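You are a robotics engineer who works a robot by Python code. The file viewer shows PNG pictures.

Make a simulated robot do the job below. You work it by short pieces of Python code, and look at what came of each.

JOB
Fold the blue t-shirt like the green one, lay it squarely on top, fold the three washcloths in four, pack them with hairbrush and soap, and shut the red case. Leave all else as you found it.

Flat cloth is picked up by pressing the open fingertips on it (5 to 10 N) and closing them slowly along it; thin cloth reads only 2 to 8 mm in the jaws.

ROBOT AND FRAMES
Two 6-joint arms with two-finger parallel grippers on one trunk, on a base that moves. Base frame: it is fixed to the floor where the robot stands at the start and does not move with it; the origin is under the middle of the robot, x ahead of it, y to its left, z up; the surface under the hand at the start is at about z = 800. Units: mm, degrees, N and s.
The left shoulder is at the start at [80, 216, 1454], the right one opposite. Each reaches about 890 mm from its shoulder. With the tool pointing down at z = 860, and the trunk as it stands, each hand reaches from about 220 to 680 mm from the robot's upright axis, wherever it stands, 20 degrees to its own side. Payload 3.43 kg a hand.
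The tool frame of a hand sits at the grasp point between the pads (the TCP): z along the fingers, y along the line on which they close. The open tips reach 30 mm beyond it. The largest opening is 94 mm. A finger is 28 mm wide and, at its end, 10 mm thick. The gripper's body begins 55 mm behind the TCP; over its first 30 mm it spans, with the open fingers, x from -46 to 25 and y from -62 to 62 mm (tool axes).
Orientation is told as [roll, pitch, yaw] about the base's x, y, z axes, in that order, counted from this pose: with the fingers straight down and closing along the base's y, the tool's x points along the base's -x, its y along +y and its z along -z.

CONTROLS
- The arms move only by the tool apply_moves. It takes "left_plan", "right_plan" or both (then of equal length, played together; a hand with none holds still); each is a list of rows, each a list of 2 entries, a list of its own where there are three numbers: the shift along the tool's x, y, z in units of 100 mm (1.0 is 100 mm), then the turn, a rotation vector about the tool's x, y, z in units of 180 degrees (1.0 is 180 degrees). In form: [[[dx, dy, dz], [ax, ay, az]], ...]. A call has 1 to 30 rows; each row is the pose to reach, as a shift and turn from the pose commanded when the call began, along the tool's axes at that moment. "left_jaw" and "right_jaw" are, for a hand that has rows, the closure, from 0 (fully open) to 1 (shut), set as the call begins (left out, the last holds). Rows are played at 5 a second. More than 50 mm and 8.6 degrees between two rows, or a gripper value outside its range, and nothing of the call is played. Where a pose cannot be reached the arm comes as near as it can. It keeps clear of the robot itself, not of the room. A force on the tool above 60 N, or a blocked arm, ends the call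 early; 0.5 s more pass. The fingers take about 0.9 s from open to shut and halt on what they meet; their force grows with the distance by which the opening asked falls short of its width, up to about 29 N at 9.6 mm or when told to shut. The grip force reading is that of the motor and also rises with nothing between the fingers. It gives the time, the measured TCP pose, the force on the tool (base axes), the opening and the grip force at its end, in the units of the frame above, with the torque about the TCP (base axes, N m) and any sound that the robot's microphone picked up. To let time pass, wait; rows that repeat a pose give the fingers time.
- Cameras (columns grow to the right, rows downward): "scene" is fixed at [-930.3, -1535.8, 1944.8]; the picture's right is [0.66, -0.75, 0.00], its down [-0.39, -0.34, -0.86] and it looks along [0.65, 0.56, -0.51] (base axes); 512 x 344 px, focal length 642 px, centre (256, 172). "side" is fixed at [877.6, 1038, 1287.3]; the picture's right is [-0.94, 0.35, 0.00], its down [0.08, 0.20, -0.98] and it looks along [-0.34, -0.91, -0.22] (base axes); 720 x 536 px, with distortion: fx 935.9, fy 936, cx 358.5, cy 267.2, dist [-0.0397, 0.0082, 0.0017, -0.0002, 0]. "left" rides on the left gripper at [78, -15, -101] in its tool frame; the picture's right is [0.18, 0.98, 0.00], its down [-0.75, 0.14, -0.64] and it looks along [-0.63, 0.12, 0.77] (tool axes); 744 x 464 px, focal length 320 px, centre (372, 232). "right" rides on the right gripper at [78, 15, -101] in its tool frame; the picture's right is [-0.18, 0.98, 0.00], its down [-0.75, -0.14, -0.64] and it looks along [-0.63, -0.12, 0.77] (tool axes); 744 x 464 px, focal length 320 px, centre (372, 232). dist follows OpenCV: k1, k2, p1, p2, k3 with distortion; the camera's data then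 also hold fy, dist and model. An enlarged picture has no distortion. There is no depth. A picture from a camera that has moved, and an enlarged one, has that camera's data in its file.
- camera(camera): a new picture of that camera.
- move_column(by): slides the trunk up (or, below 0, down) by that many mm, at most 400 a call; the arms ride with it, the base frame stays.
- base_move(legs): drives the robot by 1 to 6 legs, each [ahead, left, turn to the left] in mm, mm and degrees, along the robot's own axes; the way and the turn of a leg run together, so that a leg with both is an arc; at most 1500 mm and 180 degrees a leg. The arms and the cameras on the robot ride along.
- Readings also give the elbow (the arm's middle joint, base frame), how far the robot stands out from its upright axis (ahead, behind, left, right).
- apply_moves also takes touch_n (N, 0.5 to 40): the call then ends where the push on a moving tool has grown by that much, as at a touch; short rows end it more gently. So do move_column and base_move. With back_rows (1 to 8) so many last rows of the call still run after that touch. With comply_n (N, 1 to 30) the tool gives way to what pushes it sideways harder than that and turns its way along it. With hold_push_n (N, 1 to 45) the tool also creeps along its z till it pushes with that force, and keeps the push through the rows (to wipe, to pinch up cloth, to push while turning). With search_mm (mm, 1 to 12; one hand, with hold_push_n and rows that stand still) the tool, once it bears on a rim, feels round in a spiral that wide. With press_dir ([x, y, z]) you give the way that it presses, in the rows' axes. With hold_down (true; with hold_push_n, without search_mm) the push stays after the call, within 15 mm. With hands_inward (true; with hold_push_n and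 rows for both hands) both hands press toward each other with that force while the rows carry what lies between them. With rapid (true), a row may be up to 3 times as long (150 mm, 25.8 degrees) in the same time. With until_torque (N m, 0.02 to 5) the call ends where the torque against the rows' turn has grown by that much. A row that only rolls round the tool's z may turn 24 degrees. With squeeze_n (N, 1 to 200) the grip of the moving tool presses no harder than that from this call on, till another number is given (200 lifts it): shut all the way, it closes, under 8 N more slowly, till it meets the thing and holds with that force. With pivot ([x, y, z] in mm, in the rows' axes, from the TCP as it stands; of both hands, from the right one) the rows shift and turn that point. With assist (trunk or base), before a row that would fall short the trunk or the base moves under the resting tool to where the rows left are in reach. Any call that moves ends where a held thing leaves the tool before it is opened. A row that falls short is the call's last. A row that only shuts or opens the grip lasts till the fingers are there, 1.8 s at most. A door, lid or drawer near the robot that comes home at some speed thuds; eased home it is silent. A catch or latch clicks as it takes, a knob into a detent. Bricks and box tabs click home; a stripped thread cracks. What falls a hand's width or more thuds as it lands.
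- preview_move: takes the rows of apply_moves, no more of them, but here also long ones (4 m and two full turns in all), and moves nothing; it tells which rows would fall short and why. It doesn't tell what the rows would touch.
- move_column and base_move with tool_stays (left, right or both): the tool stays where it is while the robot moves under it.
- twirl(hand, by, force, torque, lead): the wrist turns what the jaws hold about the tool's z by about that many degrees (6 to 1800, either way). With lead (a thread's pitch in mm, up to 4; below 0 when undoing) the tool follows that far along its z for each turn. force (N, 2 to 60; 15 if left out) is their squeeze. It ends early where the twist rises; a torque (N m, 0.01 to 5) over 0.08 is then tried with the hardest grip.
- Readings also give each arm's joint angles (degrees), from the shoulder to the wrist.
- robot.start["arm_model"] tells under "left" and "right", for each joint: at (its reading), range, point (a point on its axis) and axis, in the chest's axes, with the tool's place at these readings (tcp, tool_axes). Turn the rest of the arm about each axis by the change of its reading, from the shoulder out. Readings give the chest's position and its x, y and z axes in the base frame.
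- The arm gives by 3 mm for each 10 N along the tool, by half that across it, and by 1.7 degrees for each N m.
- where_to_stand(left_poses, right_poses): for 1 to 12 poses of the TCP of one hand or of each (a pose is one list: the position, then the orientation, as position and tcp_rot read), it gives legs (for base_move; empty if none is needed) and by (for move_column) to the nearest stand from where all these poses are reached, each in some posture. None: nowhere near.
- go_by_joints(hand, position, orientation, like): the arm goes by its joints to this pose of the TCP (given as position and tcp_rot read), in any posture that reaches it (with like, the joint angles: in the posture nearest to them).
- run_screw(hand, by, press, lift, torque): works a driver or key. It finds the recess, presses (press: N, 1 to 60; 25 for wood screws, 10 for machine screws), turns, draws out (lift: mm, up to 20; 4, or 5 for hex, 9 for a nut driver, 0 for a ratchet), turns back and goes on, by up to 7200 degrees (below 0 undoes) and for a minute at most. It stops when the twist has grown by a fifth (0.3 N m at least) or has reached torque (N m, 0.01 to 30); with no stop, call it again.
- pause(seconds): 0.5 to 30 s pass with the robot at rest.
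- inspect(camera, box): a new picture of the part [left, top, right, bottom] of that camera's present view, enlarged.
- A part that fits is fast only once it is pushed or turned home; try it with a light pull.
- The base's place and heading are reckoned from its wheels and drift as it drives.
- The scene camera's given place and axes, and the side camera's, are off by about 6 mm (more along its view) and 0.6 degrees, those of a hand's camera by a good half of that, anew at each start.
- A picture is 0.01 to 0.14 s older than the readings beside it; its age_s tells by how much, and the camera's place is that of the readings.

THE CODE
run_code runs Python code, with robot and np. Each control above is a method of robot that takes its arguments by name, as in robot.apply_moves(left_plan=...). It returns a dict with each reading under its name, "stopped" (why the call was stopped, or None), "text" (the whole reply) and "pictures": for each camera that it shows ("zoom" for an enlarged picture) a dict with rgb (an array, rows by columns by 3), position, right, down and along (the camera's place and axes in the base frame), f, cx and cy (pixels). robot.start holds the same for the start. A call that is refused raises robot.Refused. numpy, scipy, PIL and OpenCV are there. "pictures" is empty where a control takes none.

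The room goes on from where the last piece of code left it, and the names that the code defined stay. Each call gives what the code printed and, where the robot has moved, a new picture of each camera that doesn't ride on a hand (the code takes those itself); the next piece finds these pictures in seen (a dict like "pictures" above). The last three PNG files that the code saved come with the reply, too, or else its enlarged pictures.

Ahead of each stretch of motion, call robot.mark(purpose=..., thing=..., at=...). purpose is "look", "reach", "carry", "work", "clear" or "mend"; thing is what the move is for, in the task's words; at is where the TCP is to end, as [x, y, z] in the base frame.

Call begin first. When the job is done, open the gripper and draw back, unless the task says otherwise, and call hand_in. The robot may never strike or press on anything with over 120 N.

Request:
begin()

```text
The code runs in /workdir/runs/start0.
t: 0.0
left_position: [457.8, -54.1, 1022.1]
left_tcp_rot: [0.0, 0.0, 0.0]
left_wrist_force: [0.0, 0.0, 0.0]
left_wrist_torque: [0.0, 0.0, 0.0]
left_grip_width: 94.0
left_grip_force: 0.1
left_joint angles: [-35.5, 20.3, 0.0, 94.6, 0.0, -114.9, 35.5]
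left_elbow: [211.0, 122.0, 1127.0]
right_position: [349.9, -372.2, 964.4]
right_tcp_rot: [0.0, 0.0, -0.1]
right_wrist_force: [0.0, 0.0, 0.0]
right_wrist_torque: [0.0, 0.0, 0.0]
right_grip_width: 94.0
right_grip_force: 0.0
right_joint angles: [30.1, -5.5, 0.0, 116.5, 0.0, -111.1, -30.1]
right_elbow: [82.0, -217.0, 1090.0]
trunk travel left (down, up): [-786.0, 54.0]
robot x, y, heading: [0.5, 0.1, -0.2]
stands out: [510.0, 330.0, 310.0, 430.0]
chest position: [0.3, -0.1, 1454.3]
chest axes: [[1.0, 0.0, -0.0002], [0.0, 1.0, 0.0001], [0.0002, -0.0001, 1.0]]
at 0 s; pictures: scene, side
```

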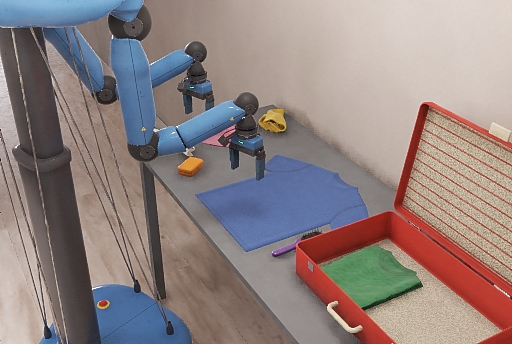

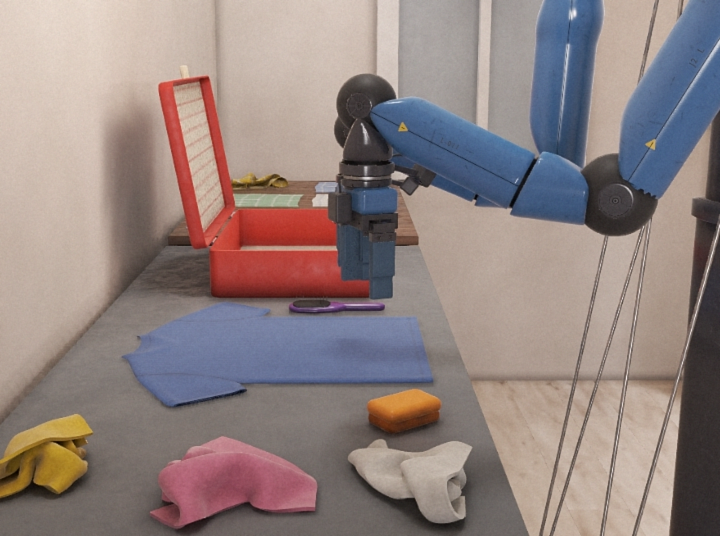

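```python
from PIL import Image
import json
print(robot.start.keys())
print(robot.start['arm_model'])
P={}
for c in ['scene','side','left','right']:
    r=robot.camera(camera=c)
    P[c]=r['pictures'][c]
    print(c,{k:v for k,v in P[c].items() if k!='rgb'})
Image.fromarray(P['left']['rgb']).save('l.png');Image.fromarray(P['right']['rgb']).save('r.png')
```

```text
dict_keys(['stopped', 'text', 't', 'left_position', 'left_tcp_rot', 'left_wrist_force', 'left_wrist_torque', 'left_grip_width', 'left_grip_force', 'left_joint angles', 'left_elbow', 'right_position', 'right_tcp_rot', 'right_wrist_force', 'right_wrist_torque', 'right_grip_width', 'right_grip_force', 'right_joint angles', 'right_elbow', 'trunk travel left (down, up)', 'robot x, y, heading', 'stands out', 'chest position', 'chest axes', 'pictures', 'arm_model'])
{'left': {'at': [-35.54, 20.29, 0.0, 94.58, -0.01, -114.89, 35.55], 'range': [[-107.0, 107.0], [-66.0, 124.0], [0.0, 0.0], [2.0, 147.0], [-164.0, 164.0], [-115.0, 115.0], [-172.0, 172.0]], 'point': [[79.7, 215.8, 102.1], [79.7, 215.8, 0.2], [110.4, 193.8, -101.8], [210.3, 122.5, -326.9], [298.0, 59.9, -317.7], [457.4, -54.0, -226.8], [457.4, -54.0, -296.8]], 'axis': [[-0.0002, 0.0001, 1.0], [-0.5813, -0.8137, 0.0], [0.0, 0.0, 0.0], [-0.5813, -0.8137, 0.0], [-0.7382, 0.5273, -0.4208], [-0.5812, -0.8138, -0.0003], [0.0, -0.0003, 1.0]], 'slides': [False, False, False, False, False, False, False], 'tcp': [457.4, -54.0, -431.8], 'tool_axes': [[-1.0, -0.0003, 0.0], [-0.0003, 1.0, 0.0003], [0.0, 0.0003, -1.0]]}, 'right': {'at': [30.09, -5.49, 0.0, 116.53, -0.05, -111.06, -30.05], 'range': [[-107.0, 107.0], [-66.0, 124.0], [0.0, 0.0], [2.0, 147.0], [-164.0, 164.0], [-115.0, 115.0], [-172.0, 172.0]], 'point': [[79.7, -215.5, 102.1], [79.7, -215.5, 0.2], [70.8, -210.3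, -108.0], [81.7, -216.6, -364.1], [175.3, -270.8, -362.1], [349.6, -371.9, -284.5], [349.6, -371.9, -354.5]], 'axis': [[0.0002, -0.0001, -1.0], [-0.5013, -0.8653, 0.0], [0.0, 0.0, 0.0], [-0.5013, -0.8653, 0.0], [0.8075, -0.4678, 0.3593], [-0.5016, -0.8651, 0.0008], [-0.0004, -0.0006, -1.0]], 'slides': [False, False, False, False, False, False, False], 'tcp': [349.5, -372.0, -489.5], 'tool_axes': [[-1.0, 0.0009, 0.0004], [0.0009, 1.0, -0.0006], [-0.0004, -0.0006, -1.0]]}}
scene {'position': array([ -930.3, -1535.8,  1944.8]), 'right': array([ 0.6561, -0.7547,  0.    ]), 'down': array([-0.3883, -0.3376, -0.8575]), 'along': array([ 0.6471,  0.5626, -0.5145]), 'f': 641.9, 'cx': 256.0, 'cy': 172.0, 'age_s': 0.08}
side {'position': array([ 877.6, 1038. , 1287.3]), 'right': array([-0.9356,  0.3532,  0.    ]), 'down': array([ 0.0768,  0.2034, -0.9761]), 'along': array([-0.3447, -0.9132, -0.2174]), 'f': 935.9, 'cx': 358.5, 'cy': 267.2, 'fy': 936.0, 'dist': array([-0.0397,  0.0082,  0.0017, -0.0002,  0.    ]), 'model': 'radial', 'age_s': 0.093}
left {'position': array([ 381.2,  -69. , 1124. ]), 'right': array([-1.827e-01,  9.832e-01, -2.000e-04]), 'down': array([0.7537, 0.1402, 0.6421]), 'along': array([ 0.6314,  0.1172, -0.7665]), 'f': 320.2, 'cx': 372.0, 'cy': 232.0, 'age_s': 0.075}
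right {'position': array([ 270.9, -357. , 1063.7]), 'right': array([ 1.870e-01,  9.823e-01, -6.000e-04]), 'down': array([ 0.7533, -0.143 ,  0.642 ]), 'along': array([ 0.6305, -0.1205, -0.7667]), 'f': 320.2, 'cx': 372.0, 'cy': 232.0, 'age_s': 0.093}
at 0 s; pictures: l.png, r.png
```

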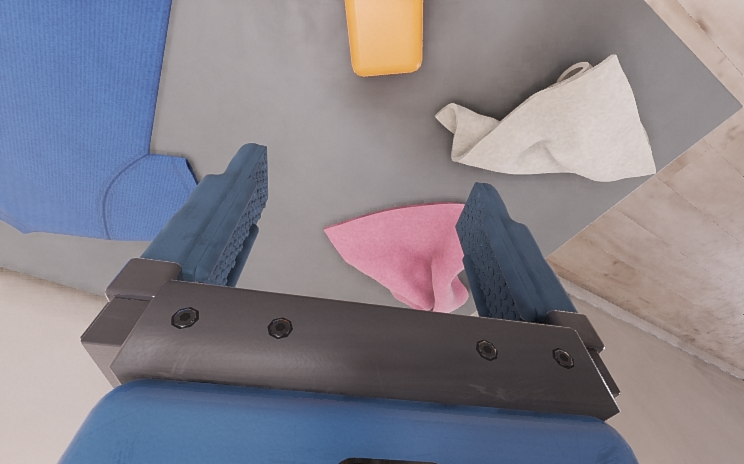

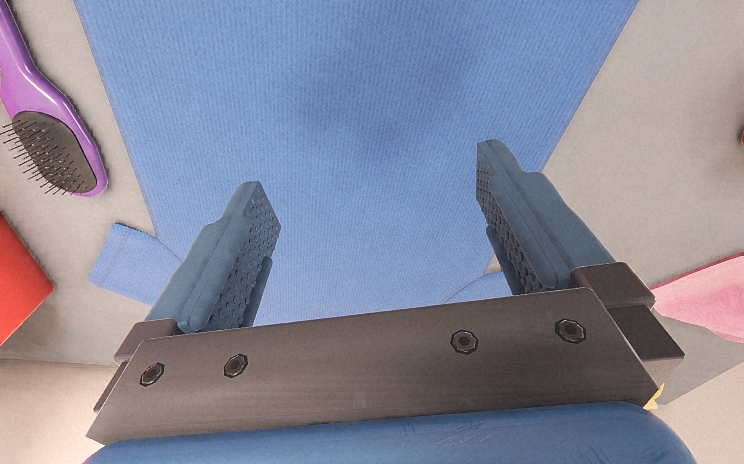

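```python
def zoom(cam,box,name=None):
    r=robot.inspect(camera=cam,box=box)
    z=r['pictures']['zoom']
    if name: Image.fromarray(z['rgb']).save(name)
    return z
z1=zoom('scene',[280,200,460,344],'a.png')
z2=zoom('scene',[160,90,400,270],'b.png')
z3=zoom('scene',[280,80,512,344],'c.png')
for z in (z1,z2,z3): print(z['rgb'].shape,{k:v for k,v in z.items() if k!='rgb'})
```

```text
(344, 512, 3) {'position': array([ -930.3, -1535.8,  1944.8]), 'right': array([ 0.6561, -0.7547,  0.    ]), 'down': array([-0.3883, -0.3376, -0.8575]), 'along': array([ 0.6471,  0.5626, -0.5145]), 'f': 1533.5, 'cx': -16.3, 'cy': -66.9, 'age_s': 0.08}
(344, 512, 3) {'position': array([ -930.3, -1535.8,  1944.8]), 'right': array([ 0.6561, -0.7547,  0.    ]), 'down': array([-0.3883, -0.3376, -0.8575]), 'along': array([ 0.6471,  0.5626, -0.5145]), 'f': 1226.8, 'cx': 210.1, 'cy': 156.7, 'age_s': 0.08}
(344, 512, 3) {'position': array([ -930.3, -1535.8,  1944.8]), 'right': array([ 0.6561, -0.7547,  0.    ]), 'down': array([-0.3883, -0.3376, -0.8575]), 'along': array([ 0.6471,  0.5626, -0.5145]), 'f': 836.4, 'cx': 178.4, 'cy': 119.9, 'age_s': 0.08}
at 0 s; pictures: a.png, b.png, c.png
```

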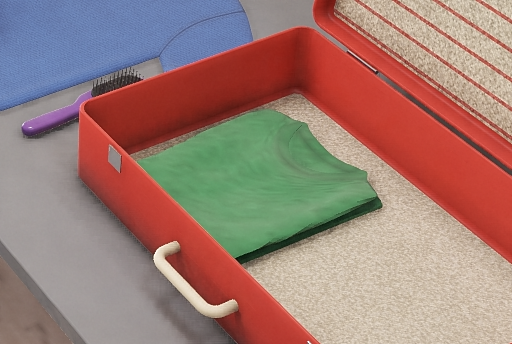

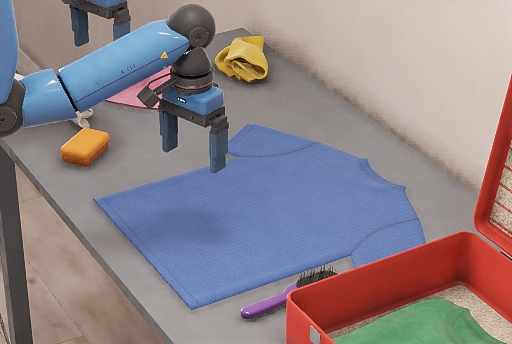

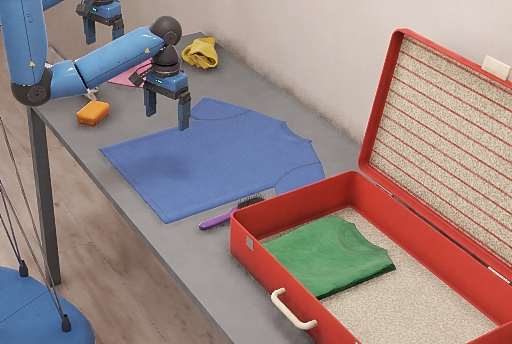

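```python
import cv2
from PIL import ImageDraw
from scipy.spatial.transform import Rotation as Rot
def proj(c,p):
    p=np.asarray(p,float); d=p-c['position']
    x=d@c['right']; y=d@c['down']; z=d@c['along']
    z=np.where(z<1,np.nan,z)
    x=x/z;y=y/z
    if 'dist' in c:
        k1,k2,p1,p2,k3=c['dist']; r2=x*x+y*y; s=1+k1*r2+k2*r2*r2+k3*r2**3
        x,y=x*s+2*p1*x*y+p2*(r2+2*x*x), y*s+p1*(r2+2*y*y)+2*p2*x*y
    return np.stack([c['cx']+c['f']*x,c['cy']+c.get('fy',c['f'])*y],-1)
def ray(c,u,v):
    x=(u-c['cx'])/c['f'];y=(v-c['cy'])/c.get('fy',c['f'])
    if 'dist' in c:
        k1,k2,p1,p2,k3=c['dist']; x0,y0=x,y
        for _ in range(8):
            r2=x*x+y*y; s=1+k1*r2+k2*r2*r2+k3*r2**3
            x,y=(x0-(2*p1*x*y+p2*(r2+2*x*x)))/s,(y0-(p1*(r2+2*y*y)+2*p2*x*y))/s
    d=c['right']*x+c['down']*y+c['along']; return d/np.linalg.norm(d)
def onz(c,u,v,z=800):
    d=ray(c,u,v); return c['position']+d*(z-c['position'][2])/d[2]
def tri(*obs):
    A=np.zeros((3,3));b=np.zeros(3)
    for c,u,v in obs:
        d=ray(c,u,v);M=np.eye(3)-np.outer(d,d);A+=M;b+=M@c['position']
    p=np.linalg.solve(A,b)
    return p.round(1),[round(float(np.linalg.norm(np.cross(p-c['position'],ray(c,u,v)))),1) for c,u,v in obs]
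def ortho(c,x0,x1,y0,y1,z=800,s=1.0,name=None,grid=50,pts=None):
    # picture: up=+x, left=+y
    xs=np.arange(x1,x0,-1/s); ys=np.arange(y1,y0,-1/s)
    Y,X=np.meshgrid(ys,xs); uv=proj(c,np.stack([X,Y,np.full_like(X,z)],-1))
    uv=np.nan_to_num(uv,nan=-10).astype(np.float32)
    im=cv2.remap(c['rgb'],uv[...,0]-0.5,uv[...,1]-0.5,cv2.INTER_CUBIC)
    if name:
        I=Image.fromarray(im).convert('RGBA');O=Image.new('RGBA',I.size,(0,0,0,0));D=ImageDraw.Draw(O)
        if grid:
            for x in range(int(np.ceil(x0/grid)*grid),int(x1)+1,grid):
                D.line([(0,(x1-x)*s),(I.size[0],(x1-x)*s)],fill=(255,255,255,70));D.text((2,(x1-x)*s),str(x),fill=(255,255,0,255))
            for y in range(int(np.ceil(y0/grid)*grid),int(y1)+1,grid):
                D.line([((y1-y)*s,0),((y1-y)*s,I.size[1])],fill=(255,255,255,70));D.text(((y1-y)*s+1,2),str(y),fill=(255,255,0,255))
        for p in (pts or []):
            u,v=(y1-p[1])*s,(x1-p[0])*s;D.ellipse([u-3,v-3,u+3,v+3],outline=(255,0,0,255))
        Image.alpha_composite(I,O).convert('RGB').save(name)
    return im
ortho(P['scene'],100,1000,-1300,500,800,0.7,'a.png',100)
ortho(P['side'],100,1000,-1300,500,800,0.7,'b.png',100)
Image.fromarray(cv2.resize(P['scene']['rgb'],None,fx=2.5,fy=2.5,interpolation=cv2.INTER_CUBIC)).save('c.png')
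```

```text
at 0 s; pictures: a.png, b.png, c.png
```

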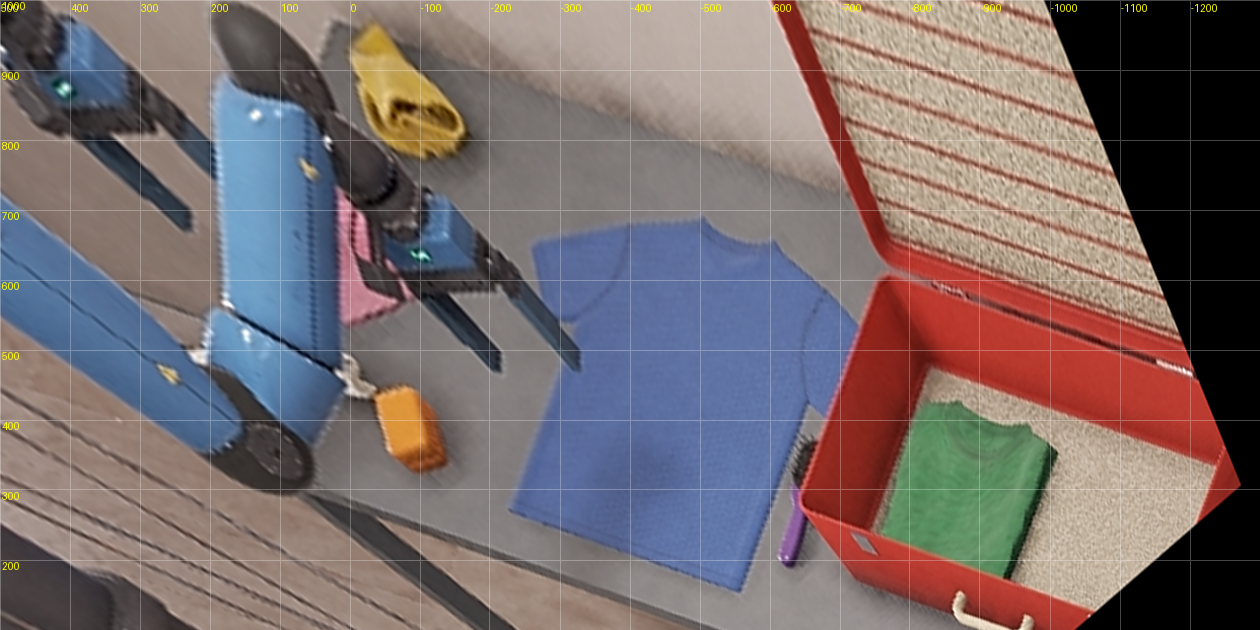

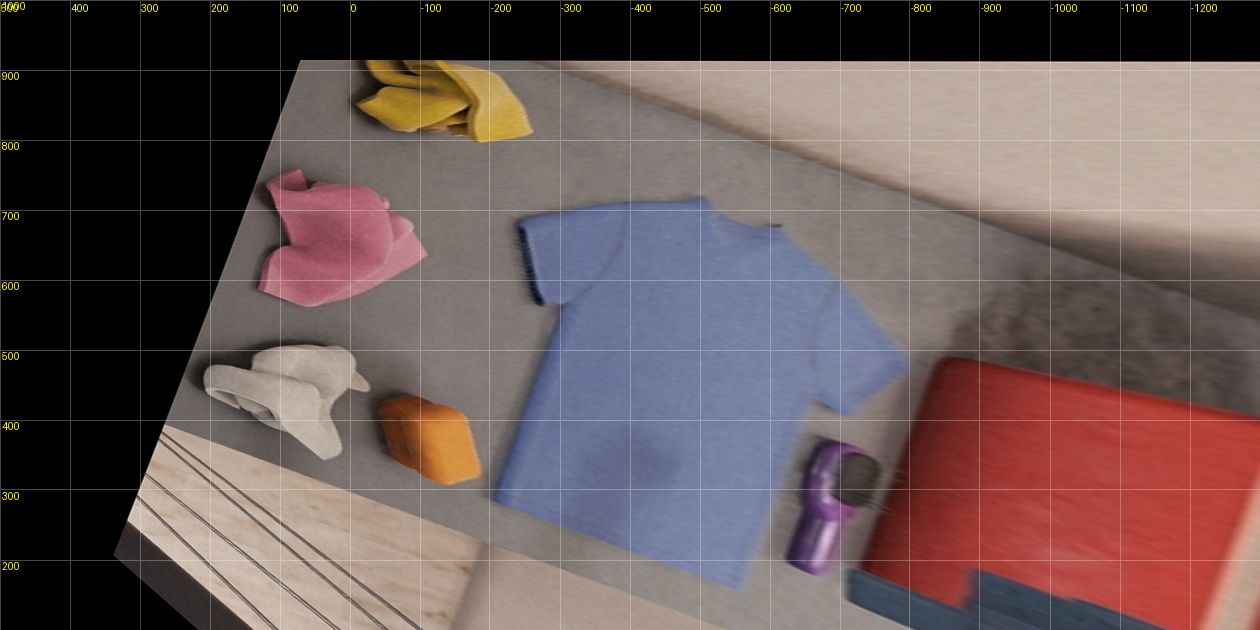

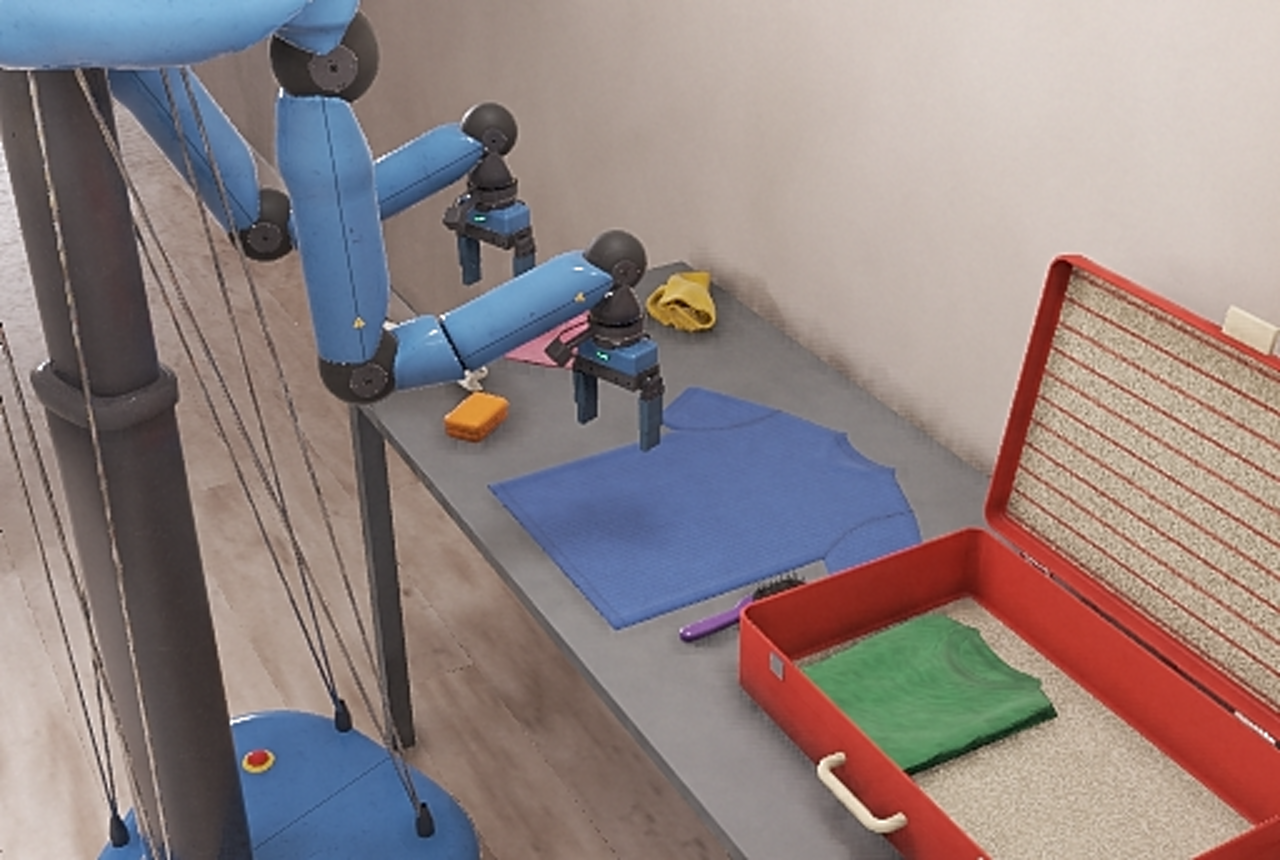

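```python
def mosaic(cam,box,k=5):
    # high-res undistorted picture of box, built from enlarged tiles
    c0=P[cam]; H,W=c0['rgb'].shape[:2]
    l,t,r,b=box
    out=np.zeros((int((b-t)*k),int((r-l)*k),3),np.uint8); res=None
    tw,th=W/k,H/k
    nx=int(np.ceil((r-l)/(tw*0.9)));ny=int(np.ceil((b-t)/(th*0.9)))
    for j in range(ny):
        for i in range(nx):
            x0=min(max(0,l+i*tw*0.9-2),W-tw);y0=min(max(0,t+j*th*0.9-2),H-th)
            z=robot.inspect(camera=cam,box=[x0,y0,x0+tw,y0+th])['pictures']['zoom']
            if res is None:
                res={q:z[q] for q in ('position','right','down','along')}
                res.update(f=c0['f']*k,cx=(c0['cx']-l)*k,cy=(c0['cy']-t)*k)
            U,V=np.meshgrid(np.arange(out.shape[1])+.5,np.arange(out.shape[0])+.5)
            u=((U-res['cx'])/res['f']*z['f']+z['cx']-.5).astype(np.float32);v=((V-res['cy'])/res['f']*z['f']+z['cy']-.5).astype(np.float32)
            m=(u>=0)&(v>=0)&(u<=z['rgb'].shape[1]-1)&(v<=z['rgb'].shape[0]-1)
            out[m]=cv2.remap(z['rgb'],u,v,cv2.INTER_LINEAR,borderMode=cv2.BORDER_REPLICATE)[m]
    res['rgb']=out
    return res
def save(c,n): Image.fromarray(c['rgb'] if isinstance(c,dict) else c).save(n)
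mg=mosaic('scene',[290,205,470,344],6); save(mg,'a.png')
mb=mosaic('scene',[170,95,380,265],6); save(mb,'b.png')
ml=mosaic('scene',[370,90,512,344],4); save(ml,'c.png')
```

```text
at 0 s; pictures: a.png, b.png, c.png
```

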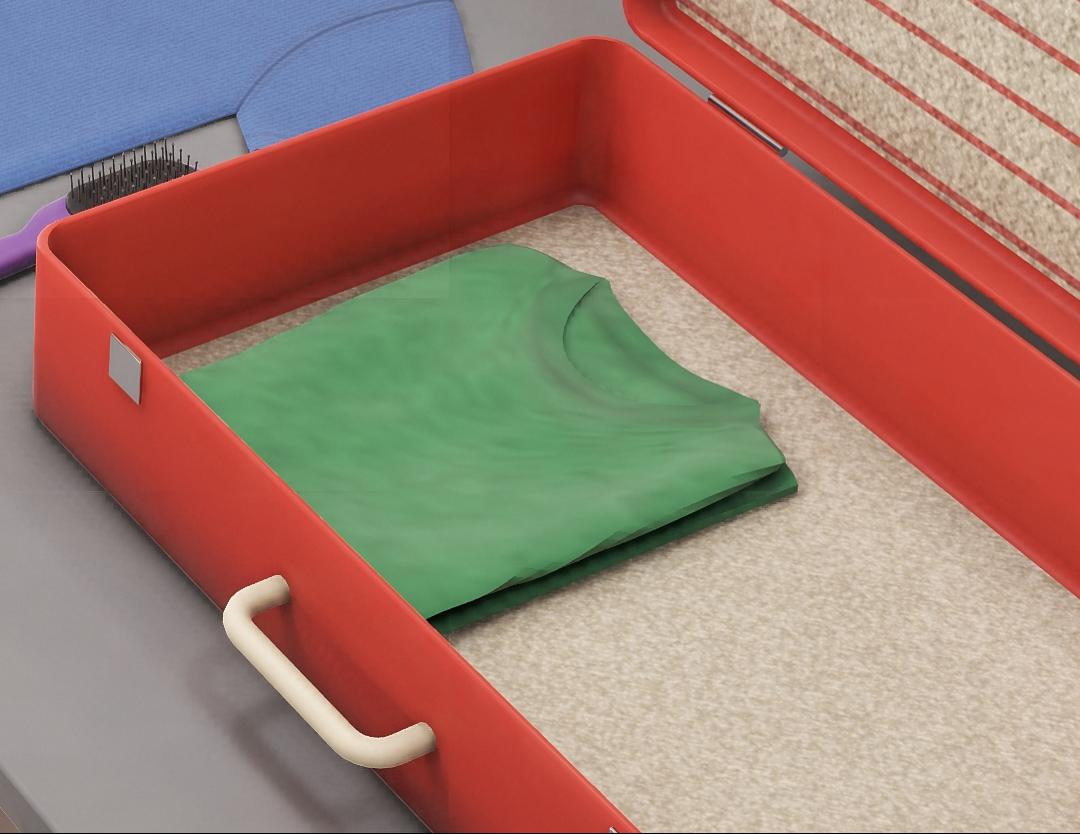

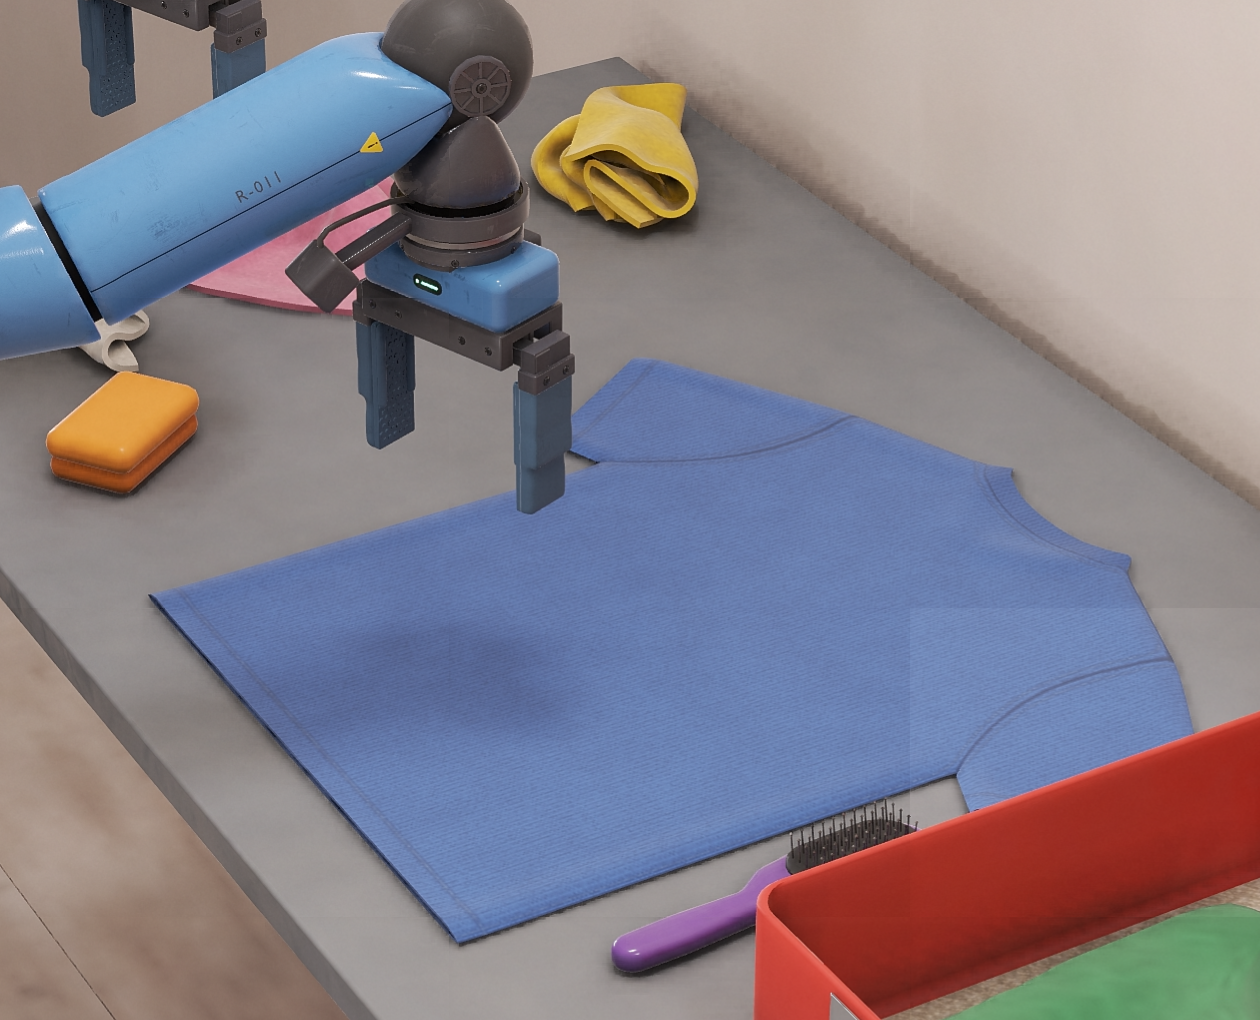

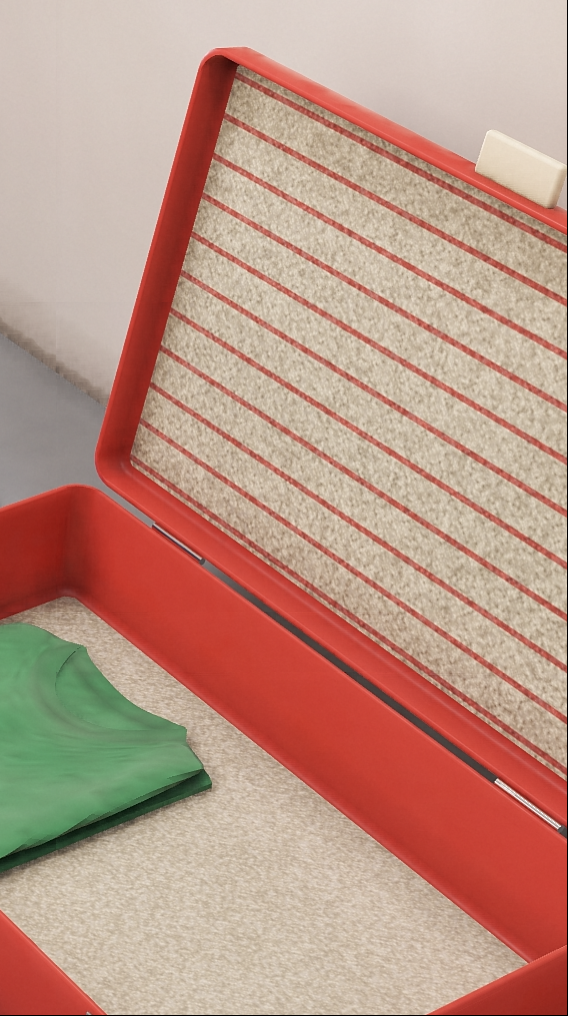

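```python
ms=mosaic('side',[0,380,540,536],2.6); save(ms,'a.png')
ms2=mosaic('side',[100,280,460,440],4); save(ms2,'b.png')
ms3=mosaic('side',[140,50,440,320],4); save(ms3,'c.png')
```

```text
at 0 s; pictures: a.png, b.png, c.png
```

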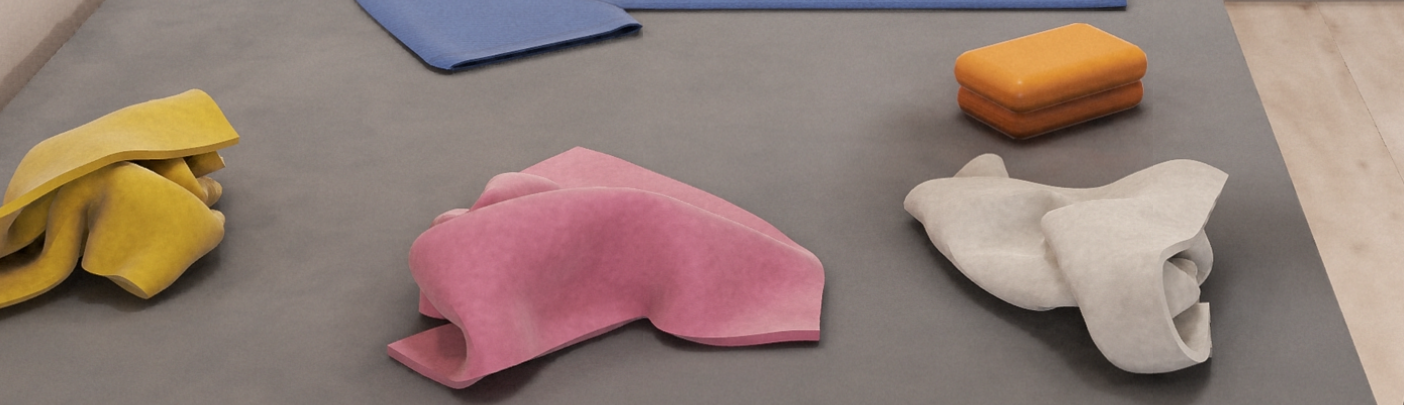

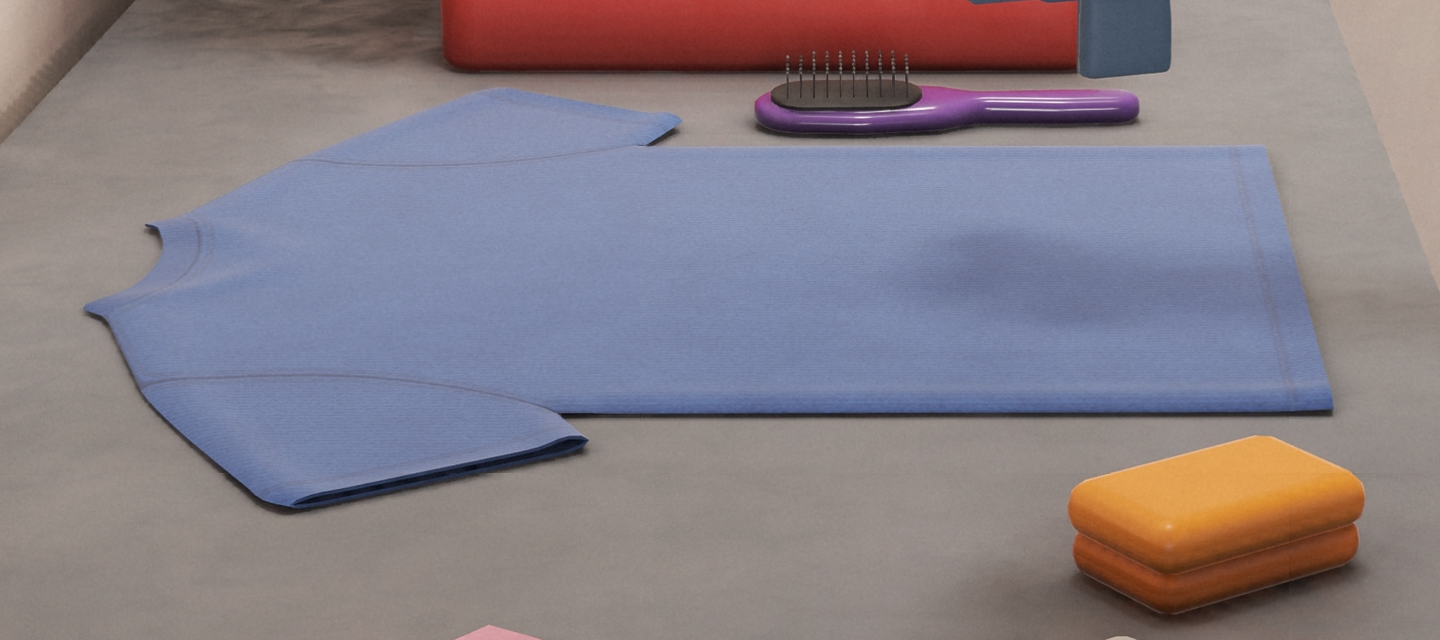

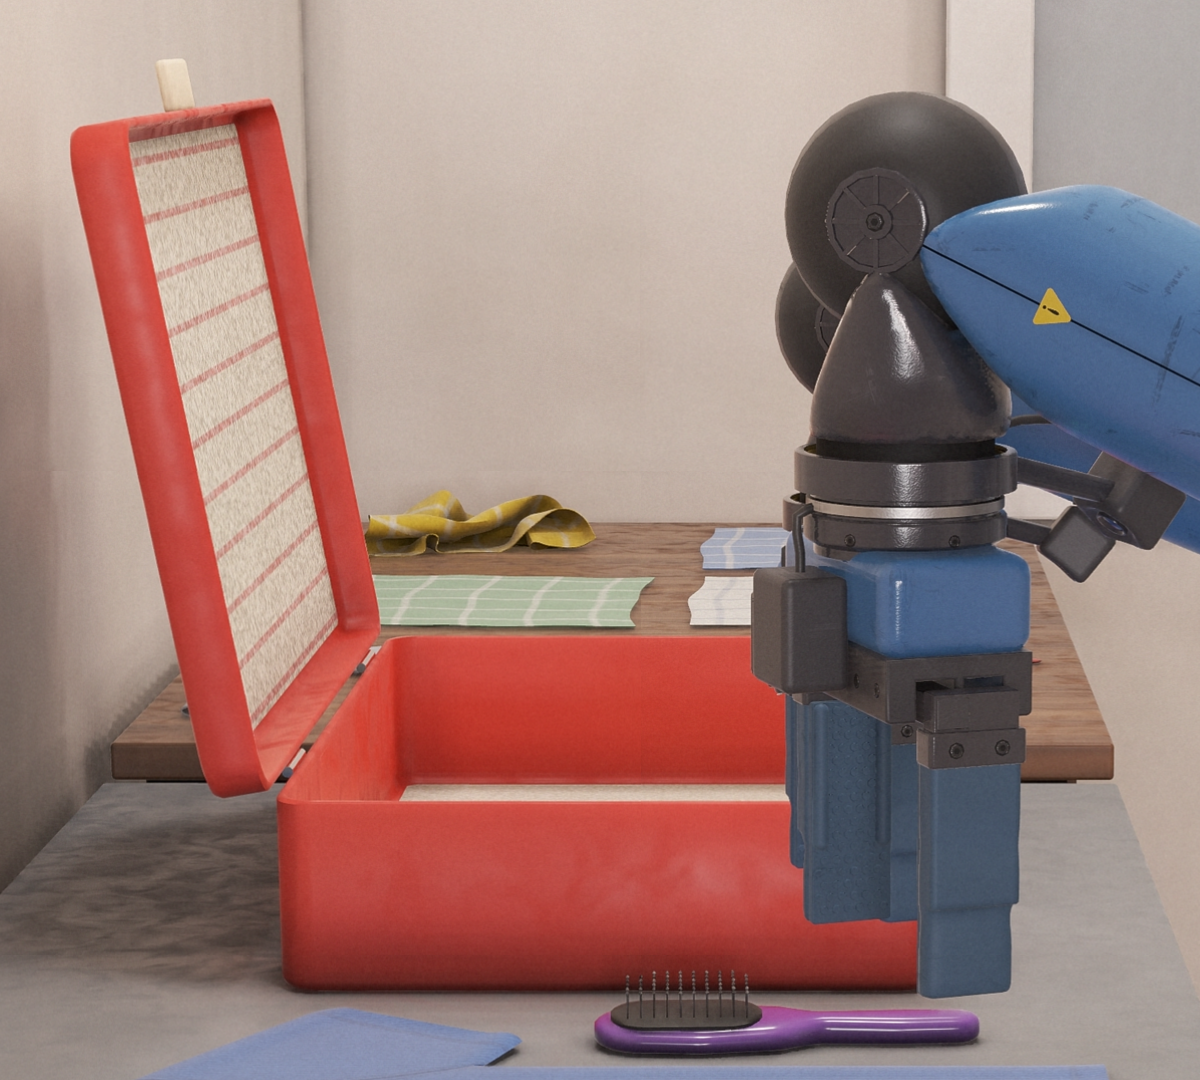

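```python
L0,R0=P['left'],P['right']
obs={'hemL':[(mb,149,596),(ms2,1333,408)],
'hemR':[(mb,460,942),(ms2,1264,146)],
'colL':[(mb,1013,469),(ms2,83,307)],
'colR':[(mb,1130,556),(ms2,145,226)],
'pitL':[(mb,599,462),(ms2,560,412),(L0,150,153),(R0,484,273)],
'pitR':[(mb,956,774),(ms2,646,146),(R0,156,237)],
'slLtop':[(mb,636,360),(ms2,293,507)],
'shL':[(mb,855,416),(ms2,140,386)],
'shR':[(mb,1172,659),(ms2,300,160)],
'slRlow':[(ms2,681,118),(R0,113,223)],
'slLlow':[(ms2,588,438),(L0,186,157)],
}
for k,o in obs.items():
    print(k,tri(*o),[onz(*q,803).round(0)[:2] for q in o])
for n,c in (('L',L0),('R',R0)):
    print(n,[proj(q,robot.start[h+'_position']) for q in (mb,ms3) for h in ('left','right')])
ortho(L0,200,900,-500,300,800,1.2,'a.png',50)
ortho(R0,150,900,-900,100,800,1.2,'b.png',50)
```

```text
hemL (array([ 277.5, -219.4,  794.1]), [0.6, 0.6]) [array([ 268., -229.]), array([ 289., -197.])]
hemR (array([ 155.9, -556.8,  800.2]), [0.8, 0.8]) [array([ 152., -559.]), array([ 160., -549.])]
colL (array([ 715.2, -497. ,  794.6]), [9.8, 9.8]) [array([ 687., -508.]), array([ 722., -494.])]
colR (array([ 676.2, -602.4,  796.4]), [9.0, 9.0]) [array([ 652., -610.]), array([ 682., -604.])]
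pitL (array([ 574.7, -286. ,  795.2]), [21.0, 12.7, 10.3, 9.3]) [array([ 537., -323.]), array([ 567., -298.]), array([ 580., -277.]), array([ 573., -279.])]
pitR (array([ 444.8, -641.1,  796.2]), [11.8, 10.6, 10.7]) [array([ 420., -658.]), array([ 439., -654.]), array([ 449., -628.])]
slLtop (array([ 671.6, -248. ,  791.5]), [8.0, 8.0]) [array([ 643., -263.]), array([ 680., -233.])]
shL (array([ 705.7, -390.3,  793.6]), [10.0, 10.0]) [array([ 676., -403.]), array([ 713., -385.])]
shR (array([ 595.1, -680. ,  800.2]), [6.7, 6.7]) [array([ 581., -684.]), array([ 599., -688.])]
slRlow (array([ 419.8, -651. ,  813.6]), [2.9, 2.9]) [array([ 409., -698.]), array([ 423., -660.])]
slLlow (array([ 571.4, -233.9,  814.3]), [0.7, 0.7]) [array([ 564., -266.]), array([ 578., -239.])]
L [array([153.81356282,  29.12518071]), array([441.91710704, 366.58091141]), array([895.95347807, 882.80478345]), array([863.38463749, 839.19101724])]
R [array([153.81356282,  29.12518071]), array([441.91710704, 366.58091141]), array([895.95347807, 882.80478345]), array([863.38463749, 839.19101724])]
at 0 s; pictures: a.png, b.png
```

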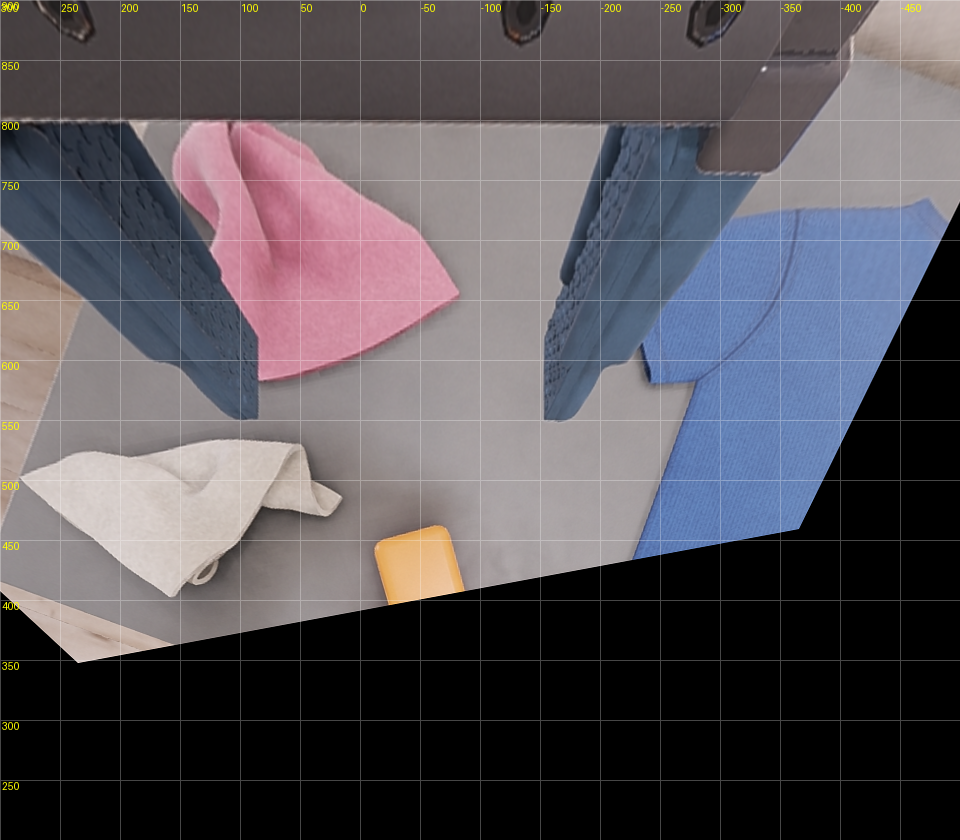

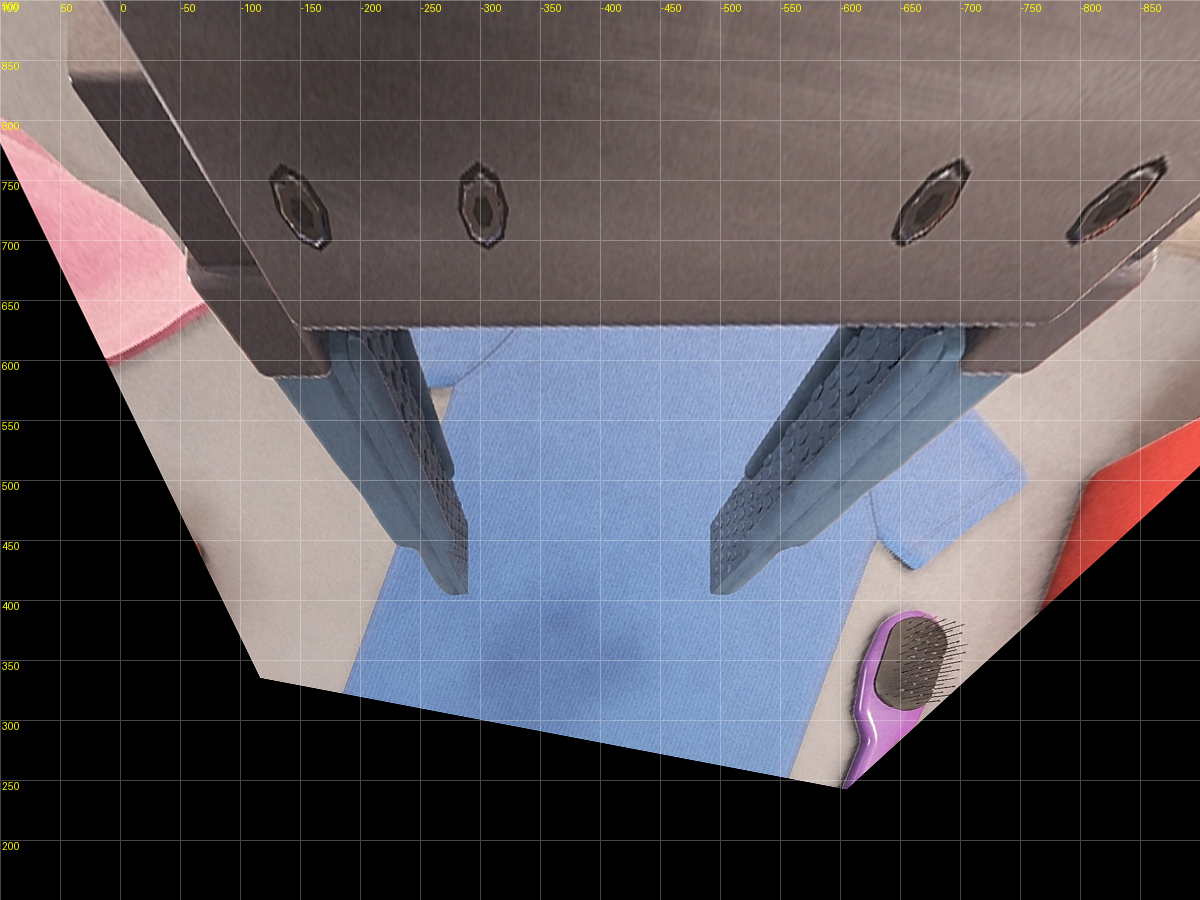

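```python
def mark_pts(c,pts,name,scale=1):
    I=Image.fromarray(c['rgb']); 
    if scale!=1: I=I.resize((int(I.size[0]*scale),int(I.size[1]*scale)),Image.BICUBIC)
    D=ImageDraw.Draw(I)
    for i,p in enumerate(pts):
        u,v=proj(c,p)*scale
        if np.isfinite(u): D.ellipse([u-2,v-2,u+2,v+2],outline=(255,0,0)); D.text((u+4,v),str(i),fill=(255,255,0))
    I.save(name)
tips=[]
for h in ('left','right'):
    p=np.array(robot.start[h+'_position'])
    for sy in (1,-1):
        for sx in (-1,1):
            for t in (47,57): tips.append(p+[14*sx,t*sy,-30])
zs=mosaic('scene',[175,80,275,190],10); mark_pts(zs,tips,'a.png')
zd=mosaic('side',[325,230,405,310],10); mark_pts(zd,tips,'b.png')
mark_pts(L0,tips[:8],'c.png',2)
print([ (i,t.round(0).tolist()) for i,t in enumerate(tips)])
```

```text
[(0, [444.0, -7.0, 992.0]), (1, [444.0, 3.0, 992.0]), (2, [472.0, -7.0, 992.0]), (3, [472.0, 3.0, 992.0]), (4, [444.0, -101.0, 992.0]), (5, [444.0, -111.0, 992.0]), (6, [472.0, -101.0, 992.0]), (7, [472.0, -111.0, 992.0]), (8, [336.0, -325.0, 934.0]), (9, [336.0, -315.0, 934.0]), (10, [364.0, -325.0, 934.0]), (11, [364.0, -315.0, 934.0]), (12, [336.0, -419.0, 934.0]), (13, [336.0, -429.0, 934.0]), (14, [364.0, -419.0, 934.0]), (15, [364.0, -429.0, 934.0])]
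at 0 s; pictures: a.png, b.png, c.png
```

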